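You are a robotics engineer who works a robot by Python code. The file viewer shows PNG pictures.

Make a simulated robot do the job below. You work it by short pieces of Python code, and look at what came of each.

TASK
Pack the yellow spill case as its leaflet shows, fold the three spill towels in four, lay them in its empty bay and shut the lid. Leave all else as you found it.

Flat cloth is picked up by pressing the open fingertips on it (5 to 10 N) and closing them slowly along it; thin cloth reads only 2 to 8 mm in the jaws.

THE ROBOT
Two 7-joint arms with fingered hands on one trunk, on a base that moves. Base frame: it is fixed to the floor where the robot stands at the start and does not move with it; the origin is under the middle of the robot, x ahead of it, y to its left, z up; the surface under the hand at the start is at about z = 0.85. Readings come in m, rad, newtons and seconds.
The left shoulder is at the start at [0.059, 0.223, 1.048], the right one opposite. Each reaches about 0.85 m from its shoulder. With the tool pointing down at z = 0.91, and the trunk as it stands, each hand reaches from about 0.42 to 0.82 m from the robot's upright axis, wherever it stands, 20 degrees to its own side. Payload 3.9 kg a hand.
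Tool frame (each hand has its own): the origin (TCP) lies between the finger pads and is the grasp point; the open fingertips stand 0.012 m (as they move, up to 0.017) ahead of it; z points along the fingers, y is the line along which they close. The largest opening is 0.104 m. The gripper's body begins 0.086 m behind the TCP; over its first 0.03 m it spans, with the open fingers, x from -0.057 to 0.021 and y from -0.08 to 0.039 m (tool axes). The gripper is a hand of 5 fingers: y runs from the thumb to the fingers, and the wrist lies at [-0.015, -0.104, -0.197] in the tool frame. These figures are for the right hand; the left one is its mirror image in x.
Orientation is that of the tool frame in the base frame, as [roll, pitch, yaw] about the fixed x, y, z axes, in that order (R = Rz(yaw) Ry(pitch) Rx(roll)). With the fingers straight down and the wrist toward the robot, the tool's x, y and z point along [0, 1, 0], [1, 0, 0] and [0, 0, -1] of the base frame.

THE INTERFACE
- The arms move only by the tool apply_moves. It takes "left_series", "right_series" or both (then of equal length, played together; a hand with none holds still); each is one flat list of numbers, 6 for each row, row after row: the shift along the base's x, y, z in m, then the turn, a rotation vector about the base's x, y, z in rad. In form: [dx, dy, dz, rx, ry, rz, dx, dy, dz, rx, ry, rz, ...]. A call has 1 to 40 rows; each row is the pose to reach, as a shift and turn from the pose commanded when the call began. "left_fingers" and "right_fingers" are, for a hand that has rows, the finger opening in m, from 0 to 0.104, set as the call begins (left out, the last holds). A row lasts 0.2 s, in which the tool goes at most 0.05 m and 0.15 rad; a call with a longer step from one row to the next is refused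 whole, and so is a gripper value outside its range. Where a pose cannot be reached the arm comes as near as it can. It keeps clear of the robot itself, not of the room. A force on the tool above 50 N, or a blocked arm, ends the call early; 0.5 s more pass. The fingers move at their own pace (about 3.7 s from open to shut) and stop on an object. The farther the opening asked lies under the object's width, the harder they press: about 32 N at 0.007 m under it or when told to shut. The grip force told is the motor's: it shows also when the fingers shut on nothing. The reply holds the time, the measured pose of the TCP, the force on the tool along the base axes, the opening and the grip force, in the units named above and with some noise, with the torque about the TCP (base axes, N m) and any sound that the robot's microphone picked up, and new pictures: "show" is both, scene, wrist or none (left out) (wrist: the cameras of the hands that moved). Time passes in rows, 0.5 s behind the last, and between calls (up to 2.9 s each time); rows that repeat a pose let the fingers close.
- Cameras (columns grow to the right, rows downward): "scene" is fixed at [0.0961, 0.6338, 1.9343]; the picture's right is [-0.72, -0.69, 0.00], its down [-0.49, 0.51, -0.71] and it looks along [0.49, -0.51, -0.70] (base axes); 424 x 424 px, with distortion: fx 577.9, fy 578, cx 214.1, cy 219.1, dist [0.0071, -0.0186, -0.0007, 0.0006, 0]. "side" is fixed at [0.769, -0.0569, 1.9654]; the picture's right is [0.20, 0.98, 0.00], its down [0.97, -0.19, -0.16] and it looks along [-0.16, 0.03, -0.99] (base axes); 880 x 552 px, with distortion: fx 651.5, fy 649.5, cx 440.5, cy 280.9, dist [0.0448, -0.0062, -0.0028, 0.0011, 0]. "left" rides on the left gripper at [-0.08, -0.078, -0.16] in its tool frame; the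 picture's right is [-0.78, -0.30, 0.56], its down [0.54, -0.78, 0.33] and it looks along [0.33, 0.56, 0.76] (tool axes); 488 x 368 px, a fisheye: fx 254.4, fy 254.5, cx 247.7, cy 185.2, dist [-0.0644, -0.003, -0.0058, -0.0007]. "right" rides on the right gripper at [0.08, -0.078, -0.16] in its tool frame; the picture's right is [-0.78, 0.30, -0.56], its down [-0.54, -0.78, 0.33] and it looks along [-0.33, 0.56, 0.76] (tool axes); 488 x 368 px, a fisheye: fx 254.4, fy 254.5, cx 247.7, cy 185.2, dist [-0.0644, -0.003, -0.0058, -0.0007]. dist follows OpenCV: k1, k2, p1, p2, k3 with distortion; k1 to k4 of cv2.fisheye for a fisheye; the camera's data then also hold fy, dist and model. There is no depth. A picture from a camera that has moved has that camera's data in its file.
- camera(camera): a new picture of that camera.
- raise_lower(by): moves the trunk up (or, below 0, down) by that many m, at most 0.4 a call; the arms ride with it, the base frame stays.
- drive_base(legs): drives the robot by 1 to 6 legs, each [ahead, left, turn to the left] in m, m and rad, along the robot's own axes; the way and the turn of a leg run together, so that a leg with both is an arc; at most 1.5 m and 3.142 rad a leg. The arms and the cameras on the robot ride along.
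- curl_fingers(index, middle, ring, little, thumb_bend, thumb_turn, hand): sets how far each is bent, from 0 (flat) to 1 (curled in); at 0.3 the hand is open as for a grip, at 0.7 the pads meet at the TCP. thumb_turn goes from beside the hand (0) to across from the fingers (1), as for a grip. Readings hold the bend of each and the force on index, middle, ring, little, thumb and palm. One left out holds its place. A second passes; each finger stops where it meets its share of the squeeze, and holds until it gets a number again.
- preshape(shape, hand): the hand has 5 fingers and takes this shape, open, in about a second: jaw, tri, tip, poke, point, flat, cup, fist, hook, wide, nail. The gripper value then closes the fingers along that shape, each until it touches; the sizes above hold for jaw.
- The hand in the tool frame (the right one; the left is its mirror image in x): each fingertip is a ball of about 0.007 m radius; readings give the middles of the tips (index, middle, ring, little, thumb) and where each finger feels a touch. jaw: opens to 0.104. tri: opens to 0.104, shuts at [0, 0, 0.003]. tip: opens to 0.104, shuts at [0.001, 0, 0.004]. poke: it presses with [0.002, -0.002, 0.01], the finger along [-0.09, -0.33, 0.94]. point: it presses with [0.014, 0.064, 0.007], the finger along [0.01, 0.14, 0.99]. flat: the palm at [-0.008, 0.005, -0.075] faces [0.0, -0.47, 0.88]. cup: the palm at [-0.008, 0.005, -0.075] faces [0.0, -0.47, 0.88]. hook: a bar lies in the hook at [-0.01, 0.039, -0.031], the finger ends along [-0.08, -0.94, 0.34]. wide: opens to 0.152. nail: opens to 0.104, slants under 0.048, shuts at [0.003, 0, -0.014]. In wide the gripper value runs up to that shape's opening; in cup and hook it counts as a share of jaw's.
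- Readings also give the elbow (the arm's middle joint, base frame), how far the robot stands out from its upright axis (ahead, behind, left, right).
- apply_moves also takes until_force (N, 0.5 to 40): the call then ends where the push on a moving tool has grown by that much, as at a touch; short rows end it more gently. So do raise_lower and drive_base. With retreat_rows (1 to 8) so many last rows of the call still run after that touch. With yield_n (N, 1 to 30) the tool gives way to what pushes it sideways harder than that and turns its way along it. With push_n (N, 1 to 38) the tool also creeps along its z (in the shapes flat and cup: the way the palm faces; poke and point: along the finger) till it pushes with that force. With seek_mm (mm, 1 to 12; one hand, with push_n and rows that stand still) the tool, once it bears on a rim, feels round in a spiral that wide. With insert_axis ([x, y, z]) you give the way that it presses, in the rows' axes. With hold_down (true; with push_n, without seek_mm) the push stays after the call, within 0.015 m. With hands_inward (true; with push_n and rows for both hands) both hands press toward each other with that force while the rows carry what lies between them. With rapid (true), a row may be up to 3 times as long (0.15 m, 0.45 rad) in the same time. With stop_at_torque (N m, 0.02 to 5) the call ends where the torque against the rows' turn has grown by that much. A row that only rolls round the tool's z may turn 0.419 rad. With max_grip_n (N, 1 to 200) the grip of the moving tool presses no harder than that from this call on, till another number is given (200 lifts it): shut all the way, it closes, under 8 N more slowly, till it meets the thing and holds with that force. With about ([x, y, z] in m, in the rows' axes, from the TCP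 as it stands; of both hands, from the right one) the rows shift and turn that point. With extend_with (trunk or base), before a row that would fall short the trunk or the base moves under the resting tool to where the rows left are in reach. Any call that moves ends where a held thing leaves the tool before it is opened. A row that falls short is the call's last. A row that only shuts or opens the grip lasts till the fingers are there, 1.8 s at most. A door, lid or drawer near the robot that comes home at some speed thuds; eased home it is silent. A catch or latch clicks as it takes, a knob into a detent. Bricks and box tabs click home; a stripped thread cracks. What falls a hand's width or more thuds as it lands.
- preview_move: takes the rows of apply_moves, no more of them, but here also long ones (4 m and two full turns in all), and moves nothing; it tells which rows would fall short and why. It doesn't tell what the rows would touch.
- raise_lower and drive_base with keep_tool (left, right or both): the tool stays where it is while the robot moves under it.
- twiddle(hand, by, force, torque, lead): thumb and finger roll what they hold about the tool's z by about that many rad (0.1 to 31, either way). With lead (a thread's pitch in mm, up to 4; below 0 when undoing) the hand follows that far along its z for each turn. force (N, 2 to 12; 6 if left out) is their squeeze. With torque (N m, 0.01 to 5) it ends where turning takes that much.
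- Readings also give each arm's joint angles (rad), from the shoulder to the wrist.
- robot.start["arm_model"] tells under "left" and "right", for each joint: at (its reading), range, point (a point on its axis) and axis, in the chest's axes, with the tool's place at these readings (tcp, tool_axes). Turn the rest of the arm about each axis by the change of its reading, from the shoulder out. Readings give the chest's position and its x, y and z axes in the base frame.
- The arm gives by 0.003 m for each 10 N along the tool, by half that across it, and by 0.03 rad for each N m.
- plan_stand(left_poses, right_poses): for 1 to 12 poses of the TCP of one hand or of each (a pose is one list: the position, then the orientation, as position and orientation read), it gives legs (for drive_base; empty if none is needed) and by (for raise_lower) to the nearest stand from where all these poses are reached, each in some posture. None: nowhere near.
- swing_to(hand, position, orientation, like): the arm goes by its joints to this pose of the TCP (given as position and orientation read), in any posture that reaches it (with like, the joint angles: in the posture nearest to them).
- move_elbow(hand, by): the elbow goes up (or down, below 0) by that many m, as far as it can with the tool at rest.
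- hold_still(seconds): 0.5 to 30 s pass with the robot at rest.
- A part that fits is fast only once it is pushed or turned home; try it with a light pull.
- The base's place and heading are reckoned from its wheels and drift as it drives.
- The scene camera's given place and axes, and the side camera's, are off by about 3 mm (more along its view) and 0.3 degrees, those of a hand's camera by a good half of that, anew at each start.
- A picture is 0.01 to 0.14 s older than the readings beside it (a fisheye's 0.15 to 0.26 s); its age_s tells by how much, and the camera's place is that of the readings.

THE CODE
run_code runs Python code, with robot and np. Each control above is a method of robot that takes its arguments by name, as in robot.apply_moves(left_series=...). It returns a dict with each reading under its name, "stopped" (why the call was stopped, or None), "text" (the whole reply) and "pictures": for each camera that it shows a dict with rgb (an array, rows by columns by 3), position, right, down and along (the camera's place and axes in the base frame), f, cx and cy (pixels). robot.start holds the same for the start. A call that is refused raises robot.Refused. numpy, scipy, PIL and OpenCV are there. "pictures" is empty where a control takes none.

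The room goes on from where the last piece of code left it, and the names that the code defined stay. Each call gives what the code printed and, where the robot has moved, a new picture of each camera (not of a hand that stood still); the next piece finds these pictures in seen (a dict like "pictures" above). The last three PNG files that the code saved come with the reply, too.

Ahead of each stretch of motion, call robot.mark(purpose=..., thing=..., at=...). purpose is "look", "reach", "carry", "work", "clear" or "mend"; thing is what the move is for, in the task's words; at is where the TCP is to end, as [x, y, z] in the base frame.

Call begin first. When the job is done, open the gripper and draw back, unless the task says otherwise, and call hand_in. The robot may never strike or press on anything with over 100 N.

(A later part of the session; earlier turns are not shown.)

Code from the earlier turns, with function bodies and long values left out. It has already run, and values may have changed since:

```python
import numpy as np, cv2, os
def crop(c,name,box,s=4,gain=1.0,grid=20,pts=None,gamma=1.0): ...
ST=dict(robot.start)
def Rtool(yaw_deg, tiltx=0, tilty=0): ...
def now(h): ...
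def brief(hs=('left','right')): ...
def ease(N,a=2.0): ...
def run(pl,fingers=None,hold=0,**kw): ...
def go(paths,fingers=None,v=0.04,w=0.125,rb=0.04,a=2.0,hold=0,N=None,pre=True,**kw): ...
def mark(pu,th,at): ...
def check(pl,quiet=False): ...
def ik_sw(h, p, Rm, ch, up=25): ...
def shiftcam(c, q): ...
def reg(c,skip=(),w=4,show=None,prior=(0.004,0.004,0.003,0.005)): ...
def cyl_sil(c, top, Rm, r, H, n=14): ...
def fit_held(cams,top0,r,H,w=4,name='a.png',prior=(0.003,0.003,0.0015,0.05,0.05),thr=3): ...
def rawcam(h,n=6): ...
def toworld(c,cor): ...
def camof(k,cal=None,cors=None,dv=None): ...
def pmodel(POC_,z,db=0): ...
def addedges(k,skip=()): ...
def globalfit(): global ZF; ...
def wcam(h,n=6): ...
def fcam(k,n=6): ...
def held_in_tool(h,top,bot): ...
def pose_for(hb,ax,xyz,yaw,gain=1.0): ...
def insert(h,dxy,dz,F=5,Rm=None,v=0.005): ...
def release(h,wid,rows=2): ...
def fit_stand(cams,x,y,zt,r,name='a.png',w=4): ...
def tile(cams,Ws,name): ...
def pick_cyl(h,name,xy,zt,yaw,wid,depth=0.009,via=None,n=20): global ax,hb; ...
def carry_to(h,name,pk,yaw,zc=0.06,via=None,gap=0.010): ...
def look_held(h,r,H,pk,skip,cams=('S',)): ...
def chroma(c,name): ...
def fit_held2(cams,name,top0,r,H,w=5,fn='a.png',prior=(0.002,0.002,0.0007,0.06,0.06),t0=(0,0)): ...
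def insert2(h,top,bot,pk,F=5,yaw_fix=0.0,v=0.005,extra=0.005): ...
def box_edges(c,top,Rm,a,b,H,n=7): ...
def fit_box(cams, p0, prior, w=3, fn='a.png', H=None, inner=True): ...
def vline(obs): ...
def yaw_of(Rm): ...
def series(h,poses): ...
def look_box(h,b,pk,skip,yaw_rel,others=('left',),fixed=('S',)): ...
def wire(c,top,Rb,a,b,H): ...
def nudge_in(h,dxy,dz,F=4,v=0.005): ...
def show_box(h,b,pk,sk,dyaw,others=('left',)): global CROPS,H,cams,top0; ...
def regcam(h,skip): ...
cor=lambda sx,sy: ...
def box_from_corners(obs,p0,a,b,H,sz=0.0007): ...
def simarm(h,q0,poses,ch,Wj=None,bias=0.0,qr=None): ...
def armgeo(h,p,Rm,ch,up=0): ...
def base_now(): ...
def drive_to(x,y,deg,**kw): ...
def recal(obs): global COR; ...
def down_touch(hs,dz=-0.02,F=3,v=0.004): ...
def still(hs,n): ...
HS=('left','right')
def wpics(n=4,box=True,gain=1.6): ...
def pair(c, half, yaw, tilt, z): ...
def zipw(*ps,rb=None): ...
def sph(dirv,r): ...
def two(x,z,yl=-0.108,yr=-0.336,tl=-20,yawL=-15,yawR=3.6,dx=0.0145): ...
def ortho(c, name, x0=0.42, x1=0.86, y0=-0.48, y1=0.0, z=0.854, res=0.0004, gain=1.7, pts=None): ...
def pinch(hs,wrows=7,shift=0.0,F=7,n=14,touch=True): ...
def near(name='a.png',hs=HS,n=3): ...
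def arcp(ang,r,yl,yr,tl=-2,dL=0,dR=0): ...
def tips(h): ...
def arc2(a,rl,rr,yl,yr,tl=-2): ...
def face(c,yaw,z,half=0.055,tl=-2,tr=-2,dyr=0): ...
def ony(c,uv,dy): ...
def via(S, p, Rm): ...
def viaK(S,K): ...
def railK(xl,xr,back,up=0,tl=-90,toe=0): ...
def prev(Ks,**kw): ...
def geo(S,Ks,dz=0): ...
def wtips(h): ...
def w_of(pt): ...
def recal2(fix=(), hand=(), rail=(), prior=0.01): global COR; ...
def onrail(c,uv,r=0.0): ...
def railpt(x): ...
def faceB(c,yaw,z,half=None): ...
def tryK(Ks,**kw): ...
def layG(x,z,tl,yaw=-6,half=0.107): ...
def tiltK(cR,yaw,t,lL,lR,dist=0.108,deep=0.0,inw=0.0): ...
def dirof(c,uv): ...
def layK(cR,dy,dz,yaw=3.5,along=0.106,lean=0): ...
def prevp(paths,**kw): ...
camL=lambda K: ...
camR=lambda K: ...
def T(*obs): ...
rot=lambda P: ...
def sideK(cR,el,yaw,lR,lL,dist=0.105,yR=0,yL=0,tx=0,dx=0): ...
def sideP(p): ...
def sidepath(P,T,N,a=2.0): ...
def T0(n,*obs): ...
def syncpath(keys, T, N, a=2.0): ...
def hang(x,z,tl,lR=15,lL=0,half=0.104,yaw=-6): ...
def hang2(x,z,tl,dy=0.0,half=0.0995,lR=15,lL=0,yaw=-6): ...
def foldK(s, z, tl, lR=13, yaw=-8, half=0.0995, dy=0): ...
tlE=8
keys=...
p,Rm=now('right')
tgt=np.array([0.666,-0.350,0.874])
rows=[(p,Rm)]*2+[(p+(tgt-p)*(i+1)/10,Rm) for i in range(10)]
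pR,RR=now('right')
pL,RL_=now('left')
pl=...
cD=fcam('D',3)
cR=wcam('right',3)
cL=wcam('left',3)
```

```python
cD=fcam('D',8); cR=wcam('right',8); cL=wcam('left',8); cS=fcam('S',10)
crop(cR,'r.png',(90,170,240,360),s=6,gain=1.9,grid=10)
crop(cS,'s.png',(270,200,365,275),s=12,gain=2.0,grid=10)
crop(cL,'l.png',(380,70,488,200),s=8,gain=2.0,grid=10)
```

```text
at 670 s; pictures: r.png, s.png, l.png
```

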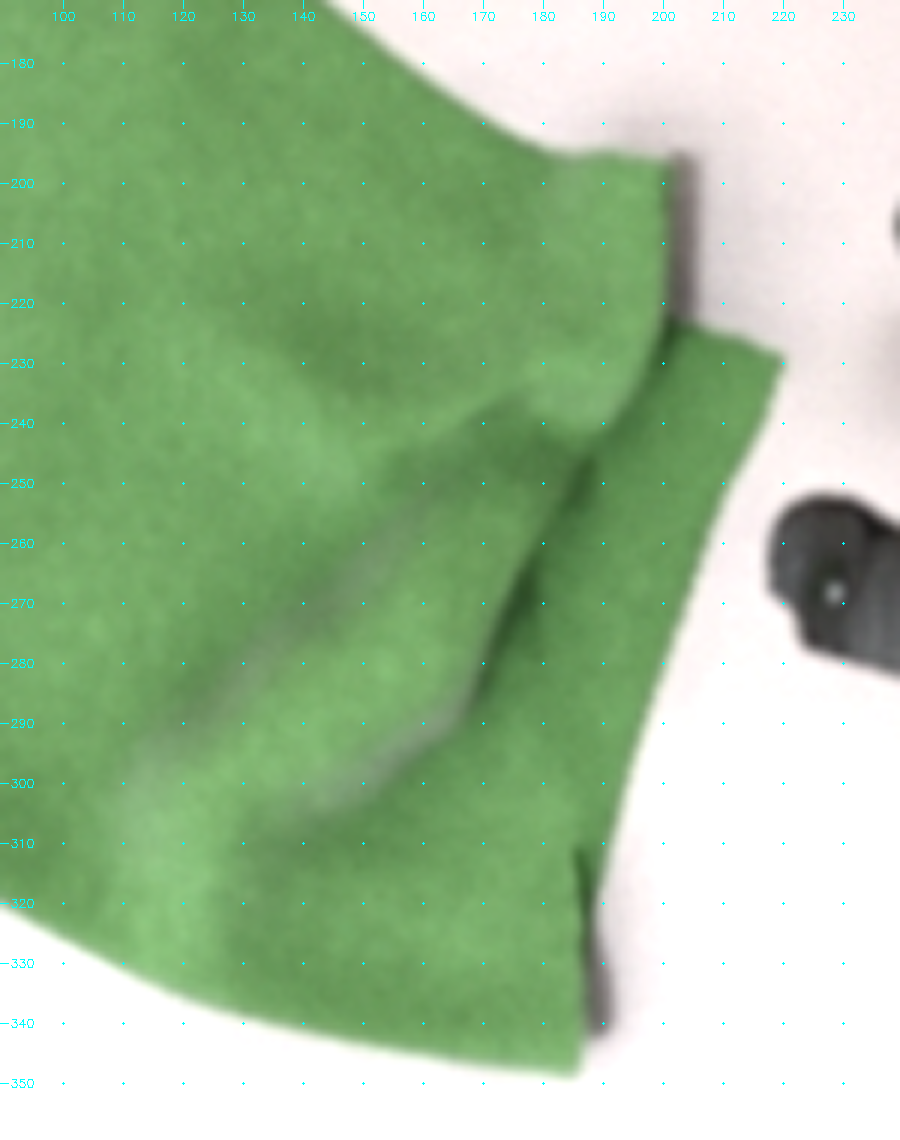

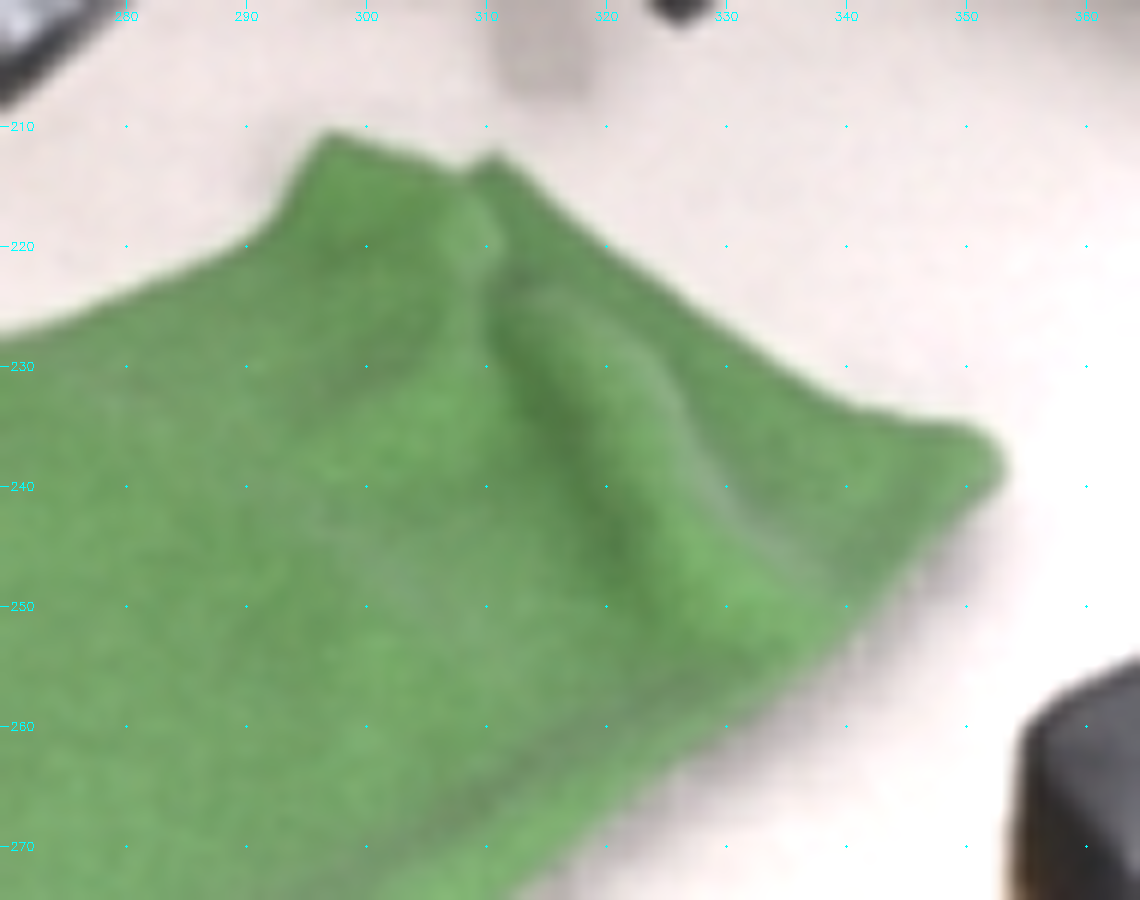

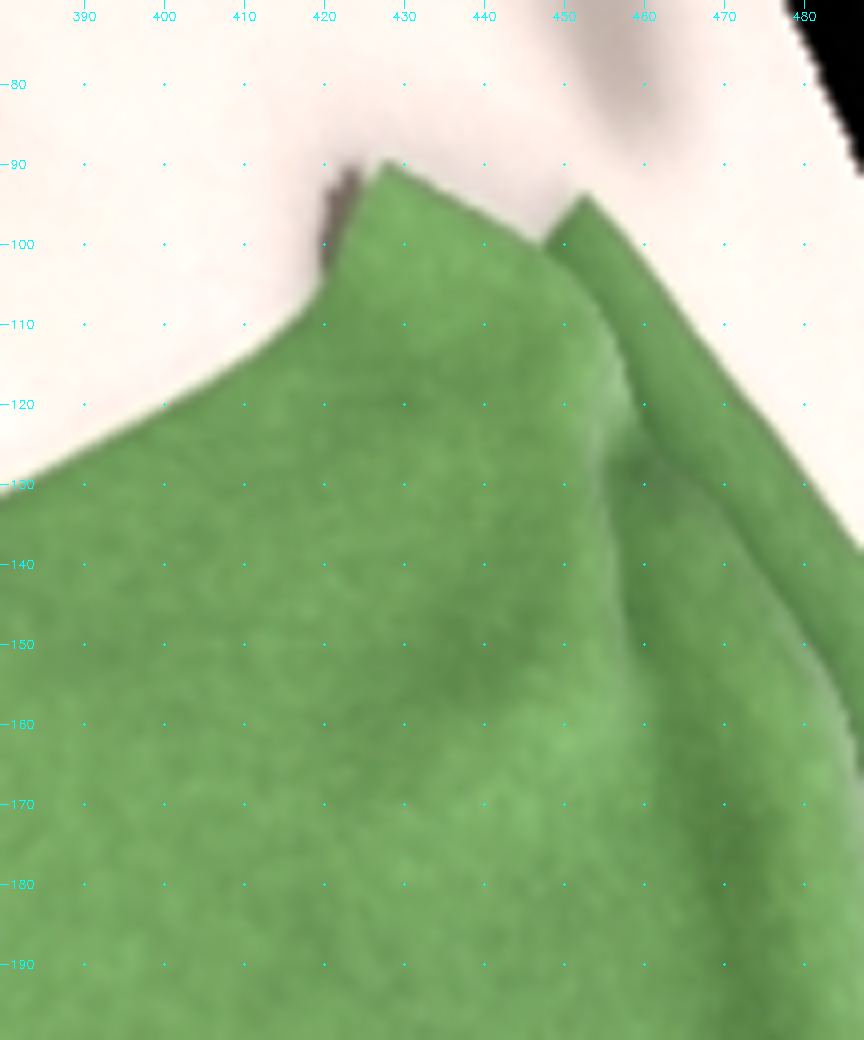

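```python
print(np.round(ST['right_fingertips'],4)); print(np.round(wtips('right'),4))
tt=np.array(ST['right_fingertips'])[4]
Rd=Rtool(-5,-14,5)
def tcp_for(tipw,Rm,tl): return np.array(tipw)-Rm@tl
p0=tcp_for([0.704,-0.25,0.872],Rd,tt); p1=tcp_for([0.714,-0.198,0.859],Rd,tt)
print(p0,p1,[np.round(p0+Rd@np.array(t),4) for t in ST['right_fingertips']])
Lp=np.array([0.70,0.03,0.985]); RLp=Rtool(-10,0,0)
pl=prevp({'right':[(p0+[0,-0.03,0.035],Rd),(p0,Rd)],'left':[(np.array([0.70,-0.08,0.975]),RLp),(Lp,RLp)]})
print(camR({'right':(p1,Rd)}),camL({'left':(Lp,RLp)}))
```

```text
[[ 0.      0.0238  0.005 ]
 [-0.0095 -0.0033 -0.0472]
 [-0.0247 -0.0074 -0.0549]
 [-0.0362 -0.0082 -0.062 ]
 [-0.0005 -0.0246  0.0032]]
[[ 0.6893 -0.3572  0.9261]
 [ 0.6666 -0.3729  0.9789]
 [ 0.6608 -0.3885  0.9842]
 [ 0.6587 -0.401   0.9892]
 [ 0.642  -0.3509  0.9343]]
[ 0.727  -0.2523  0.8811] [ 0.737  -0.2003  0.8681] [array([ 0.7512, -0.2545,  0.882 ]), array([ 0.7113, -0.2644,  0.9251]), array([ 0.7041, -0.2795,  0.9302]), array([ 0.7005, -0.2913,  0.9359]), array([ 0.704, -0.25 ,  0.872])]
7 ['every row is in reach']
Traceback (most recent call last):
  File "code211", line 9, in <module>
    print(camR({'right':(p1,Rd)}),camL({'left':(Lp,RLp)}))
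          ~~~~^^^^^^^^^^^^^^^^^^^
  File "code155", line 8, in <lambda>
    camL=lambda K:K[0]+K[1]@np.array([-0.08,-0.078,-0.16]); camR=lambda K:K[0]+K[1]@np.array([0.08,-0.078,-0.16])
                                                                          ~^^^
KeyError: 0
at 670 s; pictures: scene, side
```

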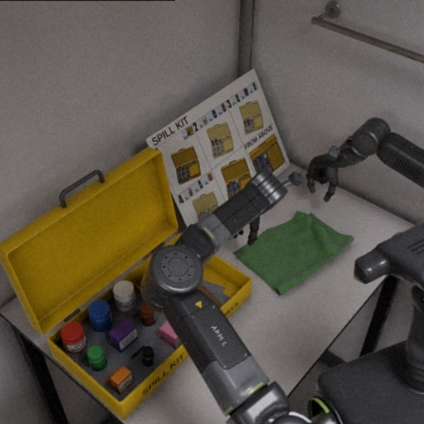

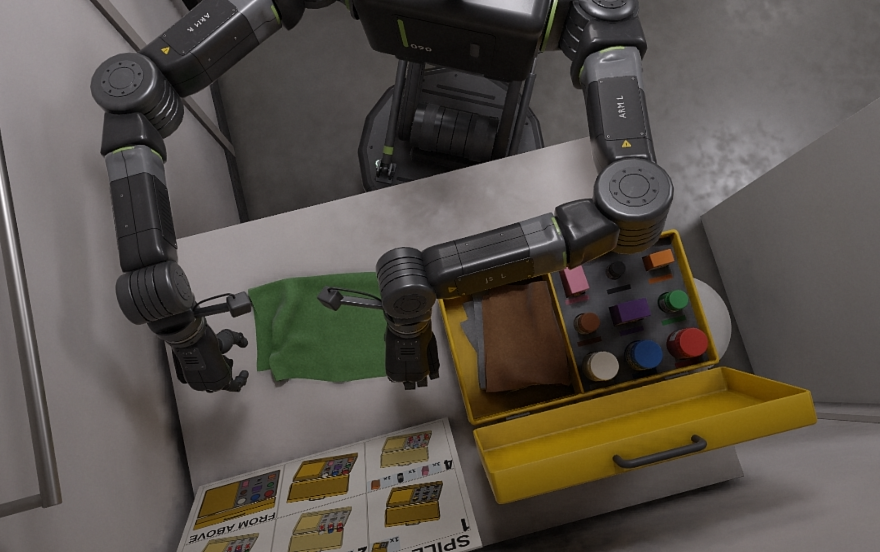

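```python
print(camR((p1,Rd)),camL((Lp,RLp)))
mark('mend','green spill towel: unroll the tucked corner',p0)
go({'right':[(p0+[0,-0.025,0.035],Rd),(p0,Rd)],'left':[(np.array([0.70,-0.075,0.975]),RLp),(Lp,RLp)]},v=0.022,w=0.08)
down_touch(['right'],-0.02,2)
print(np.round(wtips('right')[[0,4]],4))
p,Rm=now('right')
d=np.array([0.010,0.052,0])
run({'right':[(p+d*s,Rm) for s in ease(9,2.0)]},push_n=3); brief(['right'])
print(np.round(wtips('right')[[0,4]],4))
cD=fcam('D',3); cR=wcam('right',3); cS=fcam('S',3)
ortho(cD,'o.png',0.46,0.80,-0.42,-0.04,z=0.858,res=0.0003)
ortho(cS,'s.png',0.46,0.80,-0.42,-0.04,z=0.858,res=0.0003)
```

```text
[ 0.6289 -0.1228  1.0109] [ 0.6093 -0.0352  1.145 ]
t 674.9 stopped: stopped in row 5 (right hand): the force on the tool changed by as much as was asked; the commanded pose now lies on the row's line, as far along as the tool got
  right [ 0.7263 -0.2526  0.8688] yaw -6.4 z [ 0.249  0.058 -0.967] F [0.3, -0.8, 0.0] w 0.0357 g 0.0 ff [0.0, 0.0, 0.1, 0.1, 0.1, 0.1] 
    q [ 1.67  0.58 -1.55  1.48  0.96 -0.81  0.85] elb [0.29, -0.39, 1.039]
  * right joints allow a turn about the tool's z of: [2.094, -1.571]
  * stopped in row 5 (right hand): the force on the tool changed by as much as was asked; the commanded pose now lies on the row's line, as far along as the tool got
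[[ 0.7505 -0.2549  0.8697]
 [ 0.7033 -0.2503  0.8597]]
t 677.0 stopped: None
  right [ 0.7367 -0.2012  0.8687] yaw -6.3 z [ 0.249  0.056 -0.967] F [0.0, -1.4, 2.3] w 0.0368 g 0.0 ff [0.0, 0.1, 0.0, 0.0, 0.0, 0.1] 
    q [ 1.66  0.47 -1.53  1.49  0.88 -0.89  0.96] elb [0.316, -0.368, 1.035]
  * right joints allow a turn about the tool's z of: [1.92, -1.571]
[[ 0.7609 -0.2034  0.8696]
 [ 0.7126 -0.1978  0.8596]]
at 677 s; pictures: scene, right, left, side, o.png, s.png
```

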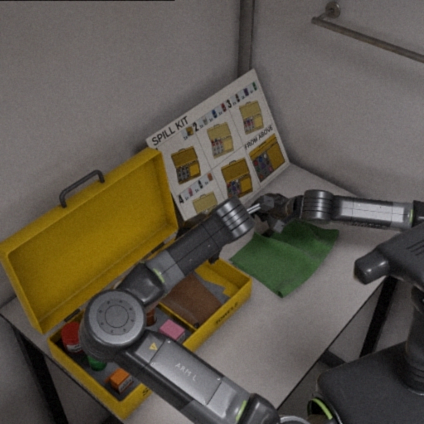

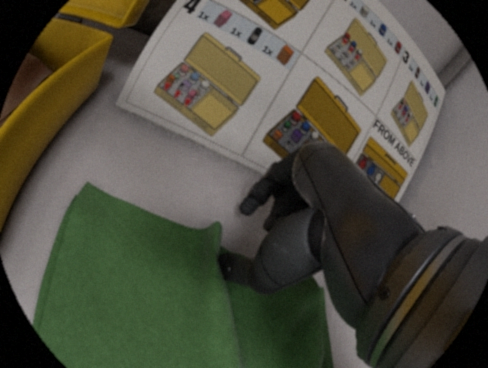

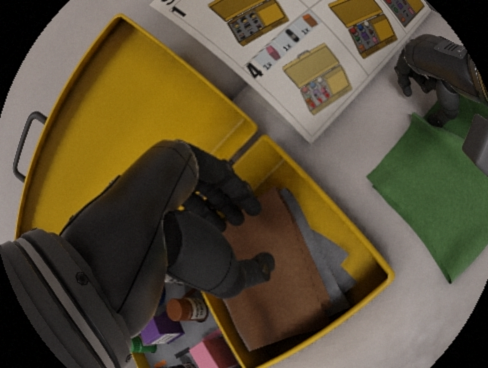

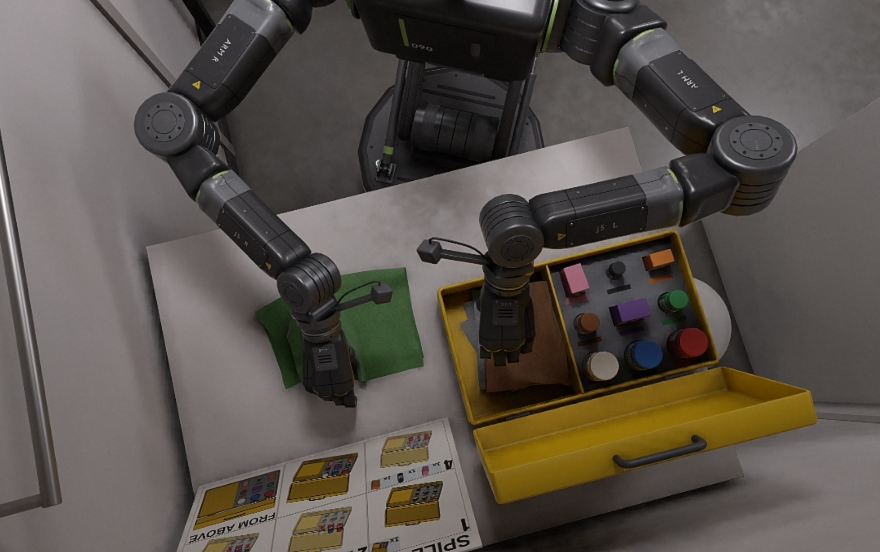

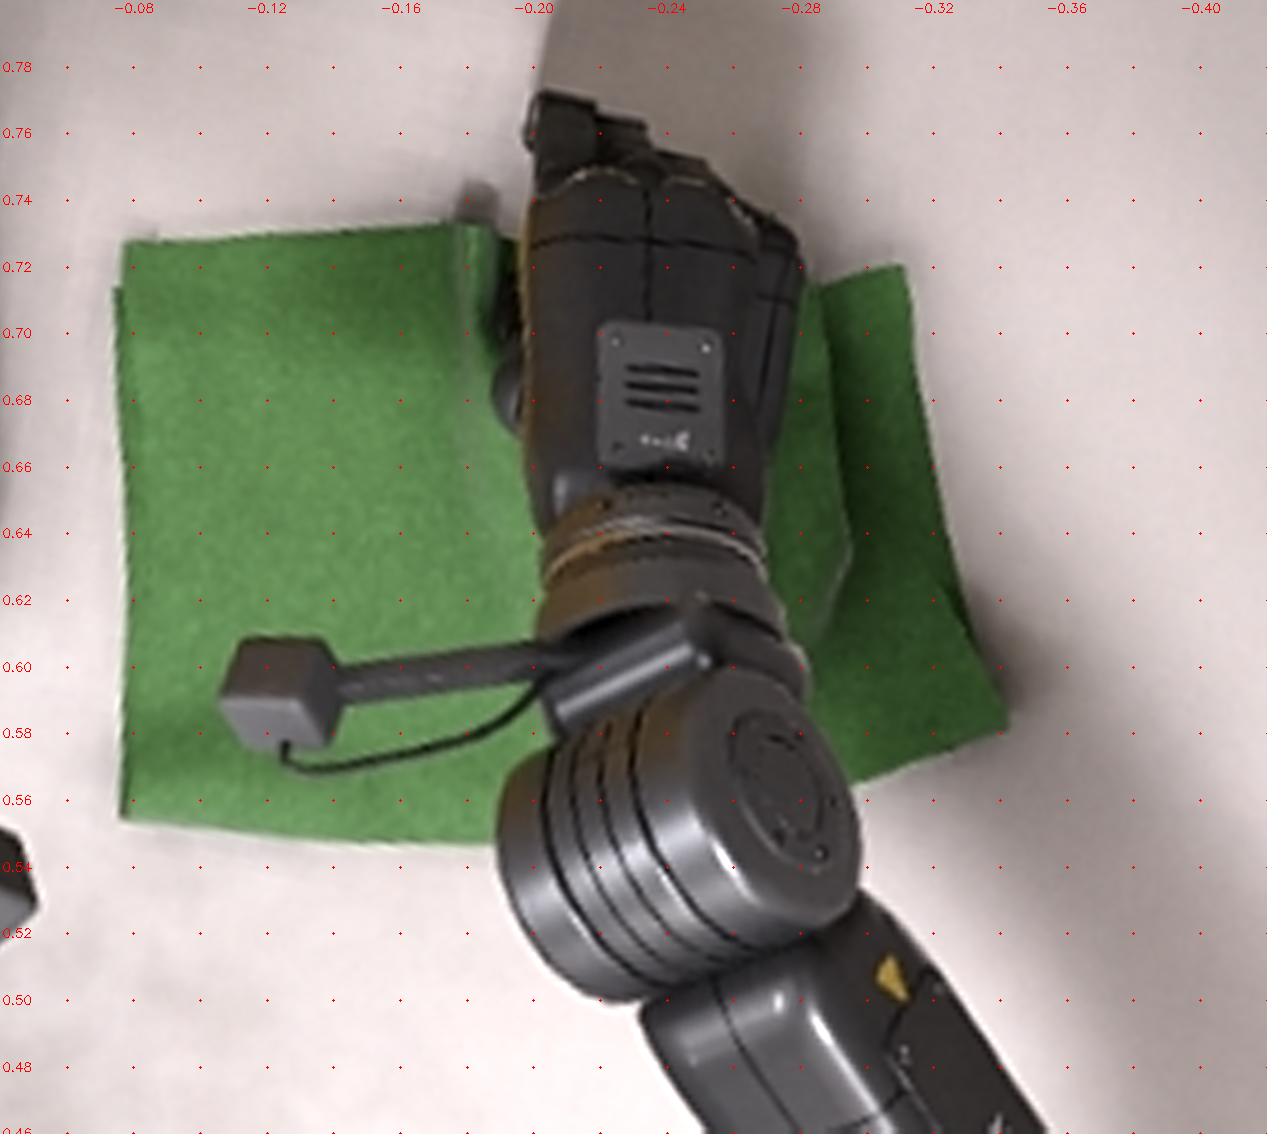

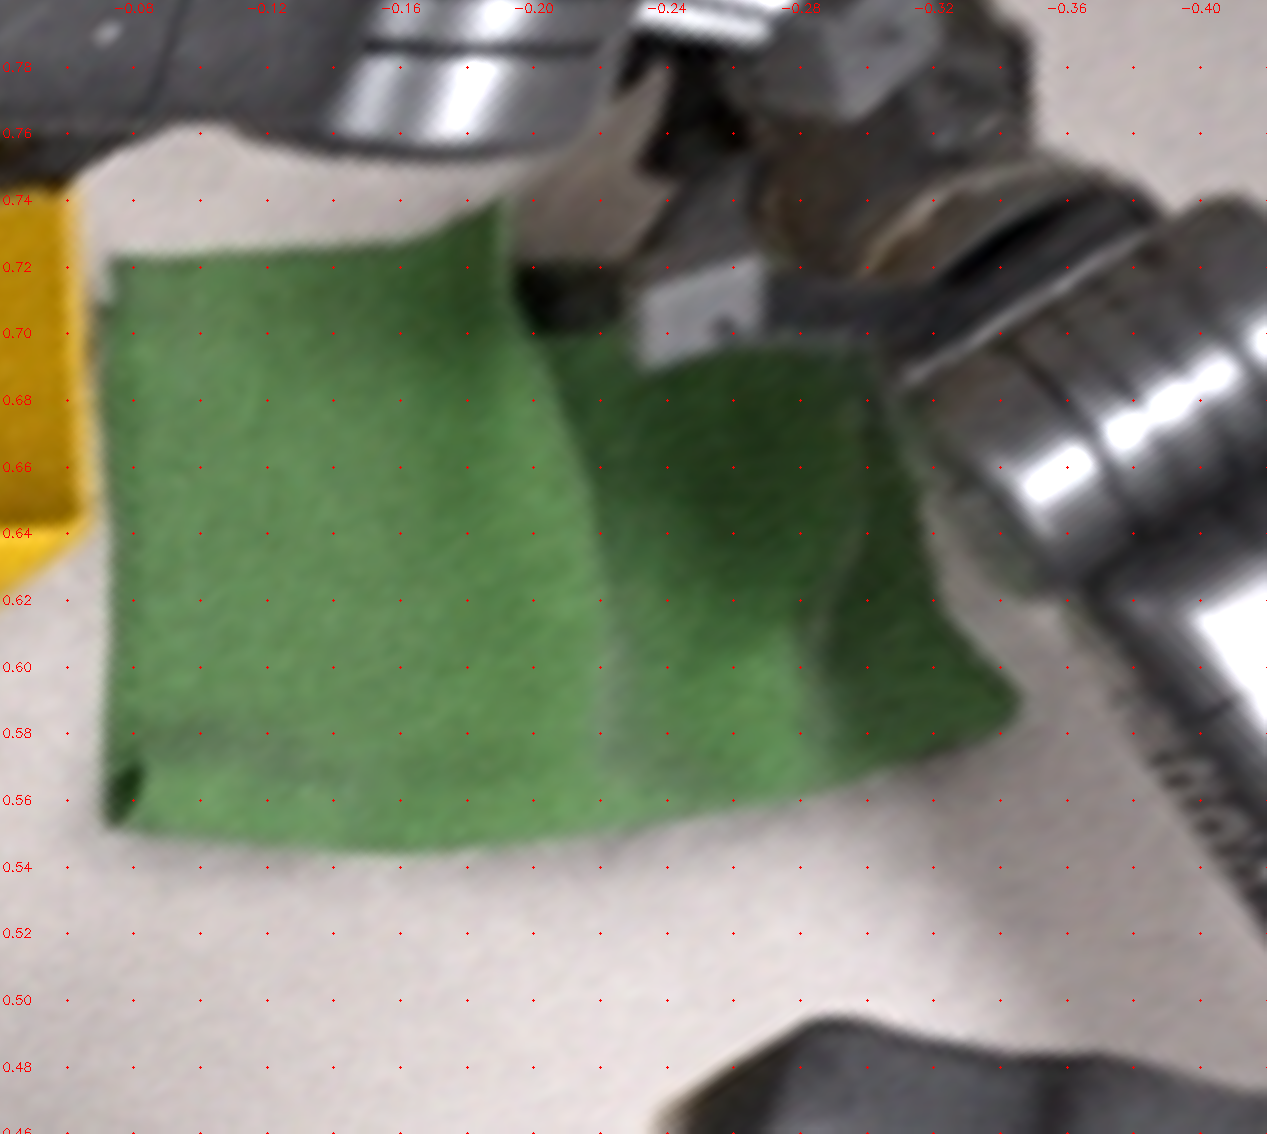

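```python
p,Rm=now('right')
mark('mend','green spill towel: stroke the ridge flat',p+[-0.010,-0.05,0])
d=np.array([-0.011,-0.050,0])
run({'right':[(p+d*s,Rm) for s in ease(8,2.0)]},push_n=3); brief(['right'])
p,Rm=now('right')
Rp=Rtool(-6,0,14)
pre=np.array([0.700,-0.295,0.905])
mark('mend','green spill towel: tucked corner',pre)
go({'right':[(p+[0,0,0.022],Rm),(pre,Rp)]},{'right':0.03},v=0.02,w=0.08,rb=0.015)
cD=fcam('D',3); cR=wcam('right',3); cL=wcam('left',3); cS=fcam('S',3)
ortho(cD,'o.png',0.46,0.80,-0.42,-0.04,z=0.858,res=0.0003)
ortho(cR,'r.png',0.46,0.80,-0.42,-0.04,z=0.858,res=0.0003)
ortho(cS,'s.png',0.46,0.80,-0.42,-0.04,z=0.858,res=0.0003)
```

```text
t 679.1 stopped: None
  right [ 0.7264 -0.2486  0.8683] yaw -6.3 z [ 0.25   0.06  -0.966] F [0.6, 0.5, 5.2] w 0.0365 g 0.1 ff [0.1, 0.1, 0.1, 0.0, 0.0, 0.0] 
    q [ 1.65  0.57 -1.51  1.48  0.95 -0.83  0.84] elb [0.291, -0.3889, 1.033]
  * right joints allow a turn about the tool's z of: [2.094, -1.571]
at 681 s; pictures: scene, right, side, o.png, r.png, s.png
```

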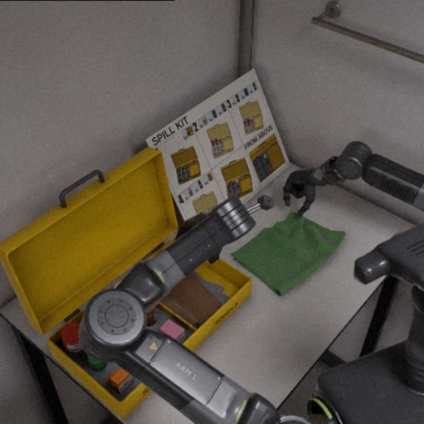

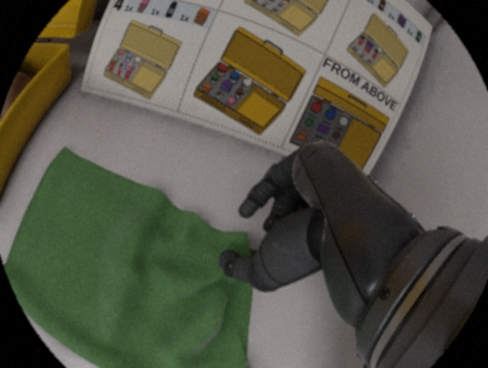

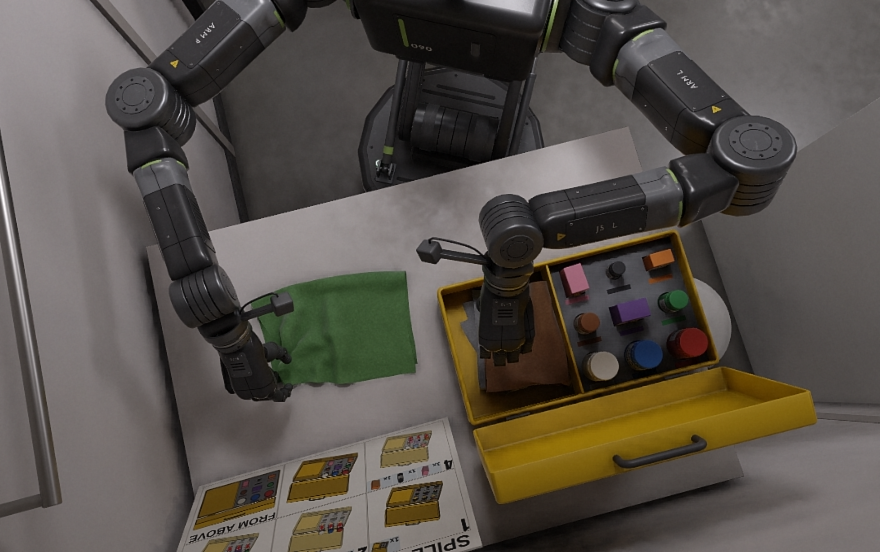

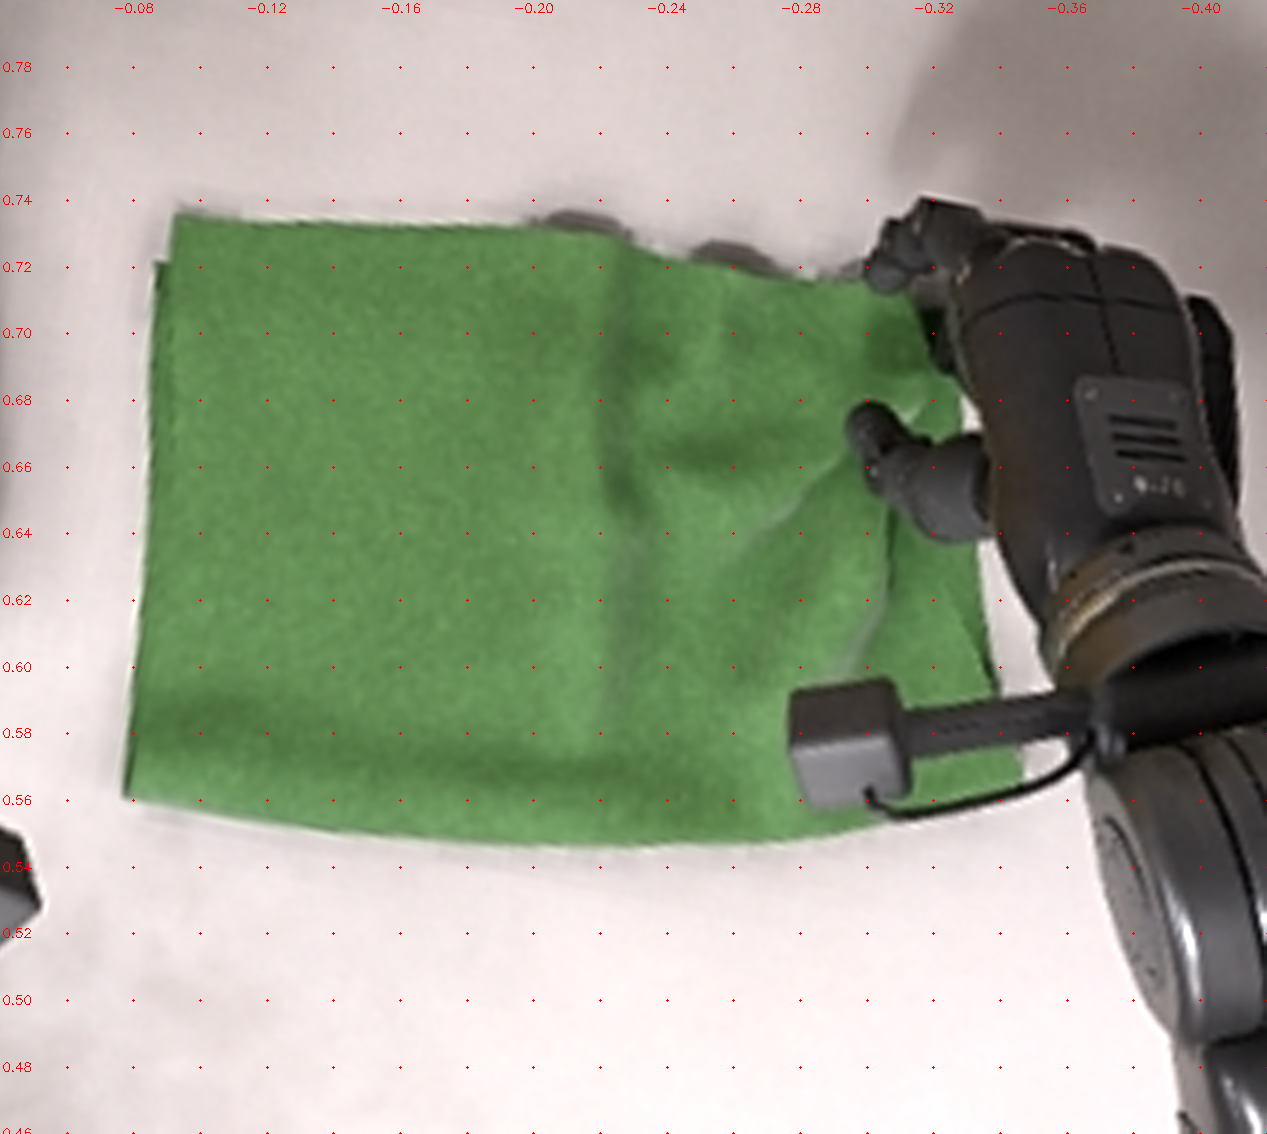

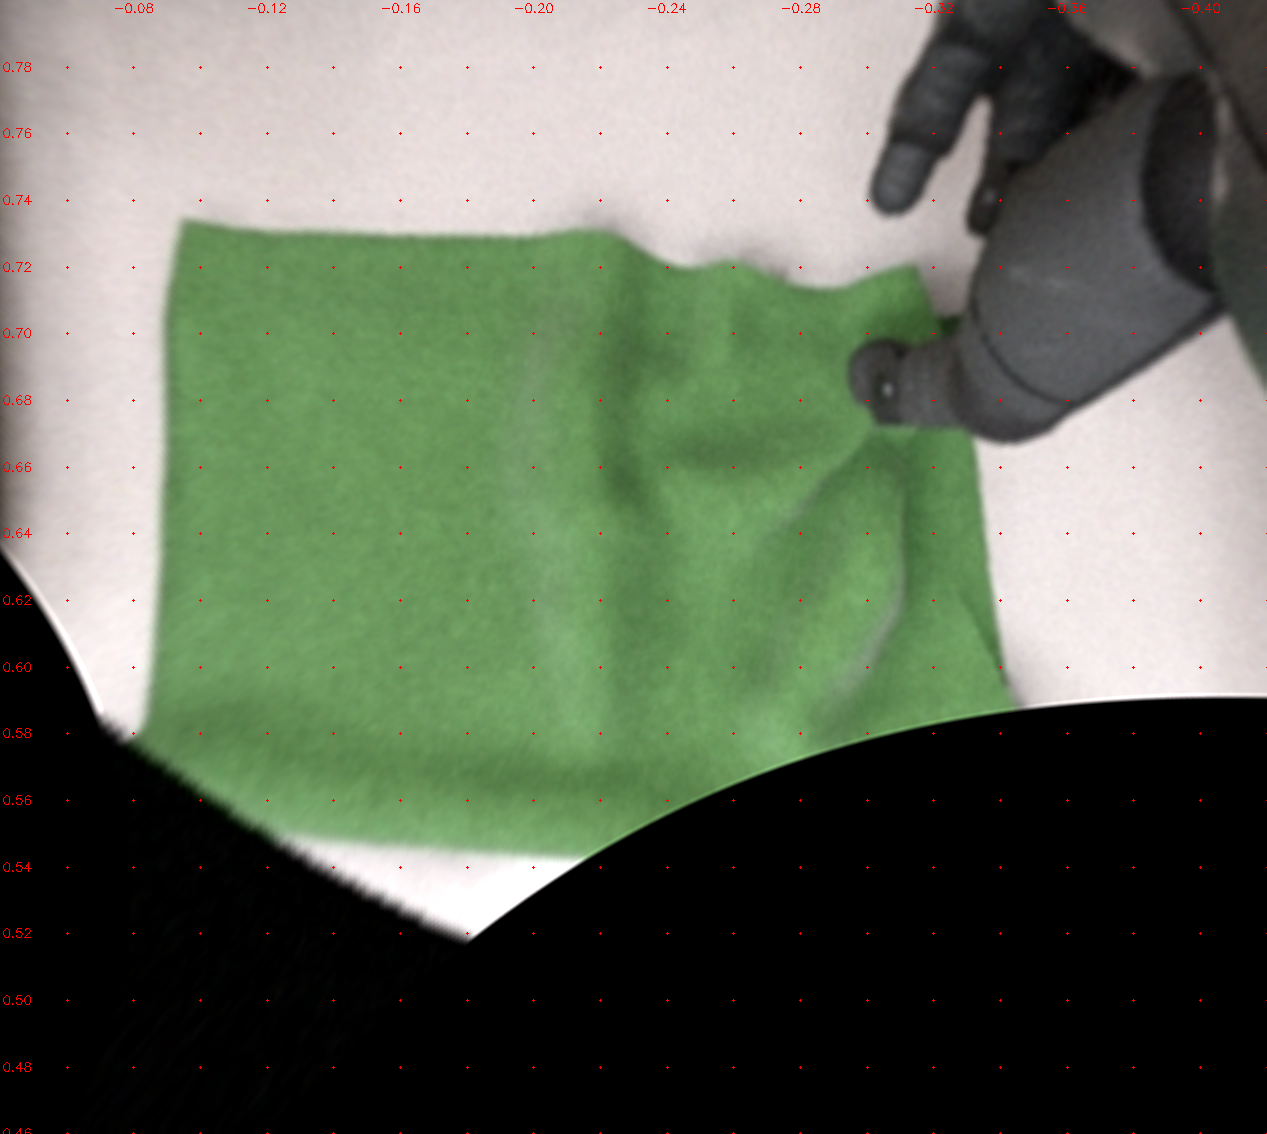

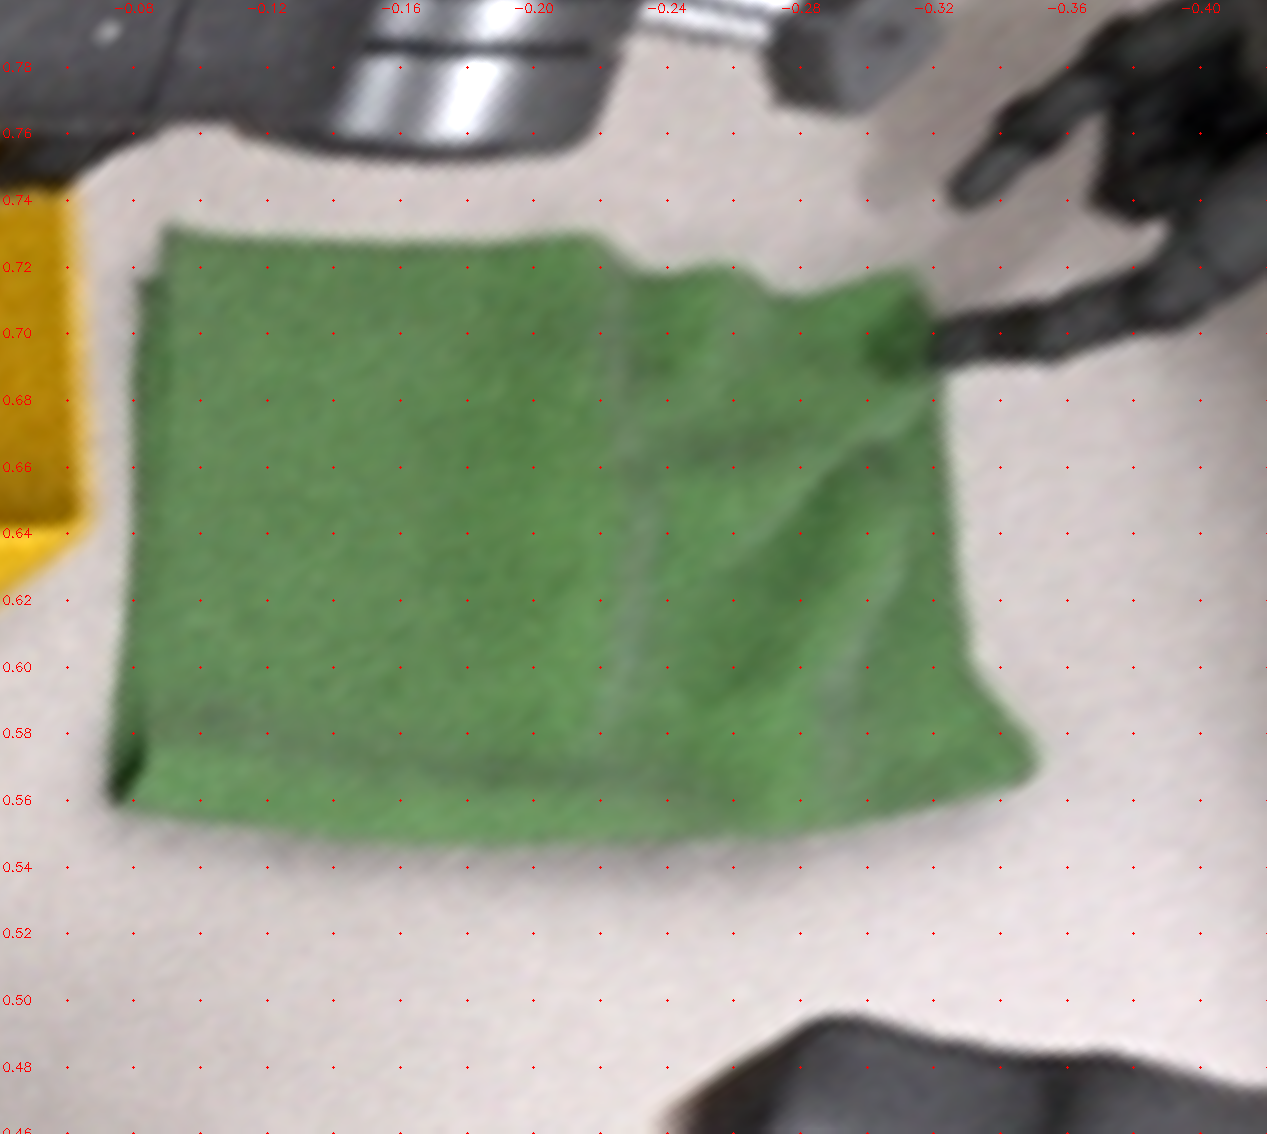

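```python
Rp=Rtool(-6,-3,8); G=np.array([0.6935,-0.280,0.876])
mark('mend','green spill towel: pinch the top layer beside the tuck',G)
go({'right':[(G,Rp)]},{'right':0.023},v=0.012,w=0.06)
print(np.round(wtips('right')[[0,4]],4))
pinch(['right'],wrows=7,shift=-0.0115,F=4,n=14)
p,Rm=now('right')
go({'right':[(p+[-0.004,0.002,0.02],Rm),(p+[-0.012,0.004,0.052],Rm)]},v=0.01,rb=0.01); brief(['right'])
print(np.array(ST['right_fingertips'])[[0,4]])
cD=fcam('D',2); cR=wcam('right',2); cS=fcam('S',2); cL=wcam('left',2)
ortho(cD,'o.png',0.50,0.78,-0.42,-0.12,z=0.87,res=0.0003)
crop(cR,'r.png',(100,140,340,368),s=4,gain=1.6)
crop(cS,'s.png',(250,170,370,280),s=9,gain=1.8,grid=10)
```

```text
[[ 0.7115 -0.2817  0.8718]
 [ 0.6745 -0.2767  0.8724]]
t 683.8 stopped: stopped in row 5 (right hand): the force on the tool changed by as much as was asked; the commanded pose now lies on the row's line, as far along as the tool got
  right [ 0.6935 -0.2789  0.8638] yaw -6.2 z [ 0.059  0.13  -0.99 ] F [-0.1, -1.0, 1.1] w 0.0235 g 0.1 ff [0.0, 0.0, 0.0, 0.0, 0.0, 0.0] 
    q [ 1.68  0.62 -1.5   1.41  1.27 -0.94  0.61] elb [0.279, -0.398, 1.044]
  * right joints allow a turn about the tool's z of: [1.92, -1.396]
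  * stopped in row 5 (right hand): the force on the tool changed by as much as was asked; the commanded pose now lies on the row's line, as far along as the tool got
t 686.9 stopped: None
  right [ 0.6821 -0.2773  0.8633] yaw -6.4 z [ 0.063  0.13  -0.99 ] F [0.3, -0.1, 3.6] w 0.0 g 13.7 ff [0.0, 0.1, 0.0, 0.0, 0.0, 0.0] 
    q [ 1.68  0.65 -1.5   1.47  1.25 -0.94  0.64] elb [0.27, -0.404, 1.043]
  * right joints allow a turn about the tool's z of: [2.094, -1.396]
[ 0.001   0.0056  0.0052 -0.0087 -0.0035 -0.0514  0.0004 -0.0028  0.0022]
t 689.1 stopped: None
  right [ 0.6701 -0.2739  0.9124] yaw -6.3 z [ 0.061  0.13  -0.99 ] F [0.2, -0.6, -0.6] w 0.0 g 2.8 ff [0.0, 0.0, 0.0, 0.0, 0.1, 0.0] 
    q [ 1.75  0.67 -1.45  1.52  1.3  -1.05  0.65] elb [0.263, -0.408, 1.063]
  * right joints allow a turn about the tool's z of: [2.269, -1.571]
[[ 0.0018  0.0051  0.0046]
 [-0.0008 -0.0058  0.0027]]
at 689 s; pictures: scene, right, side, o.png, r.png, s.png
```

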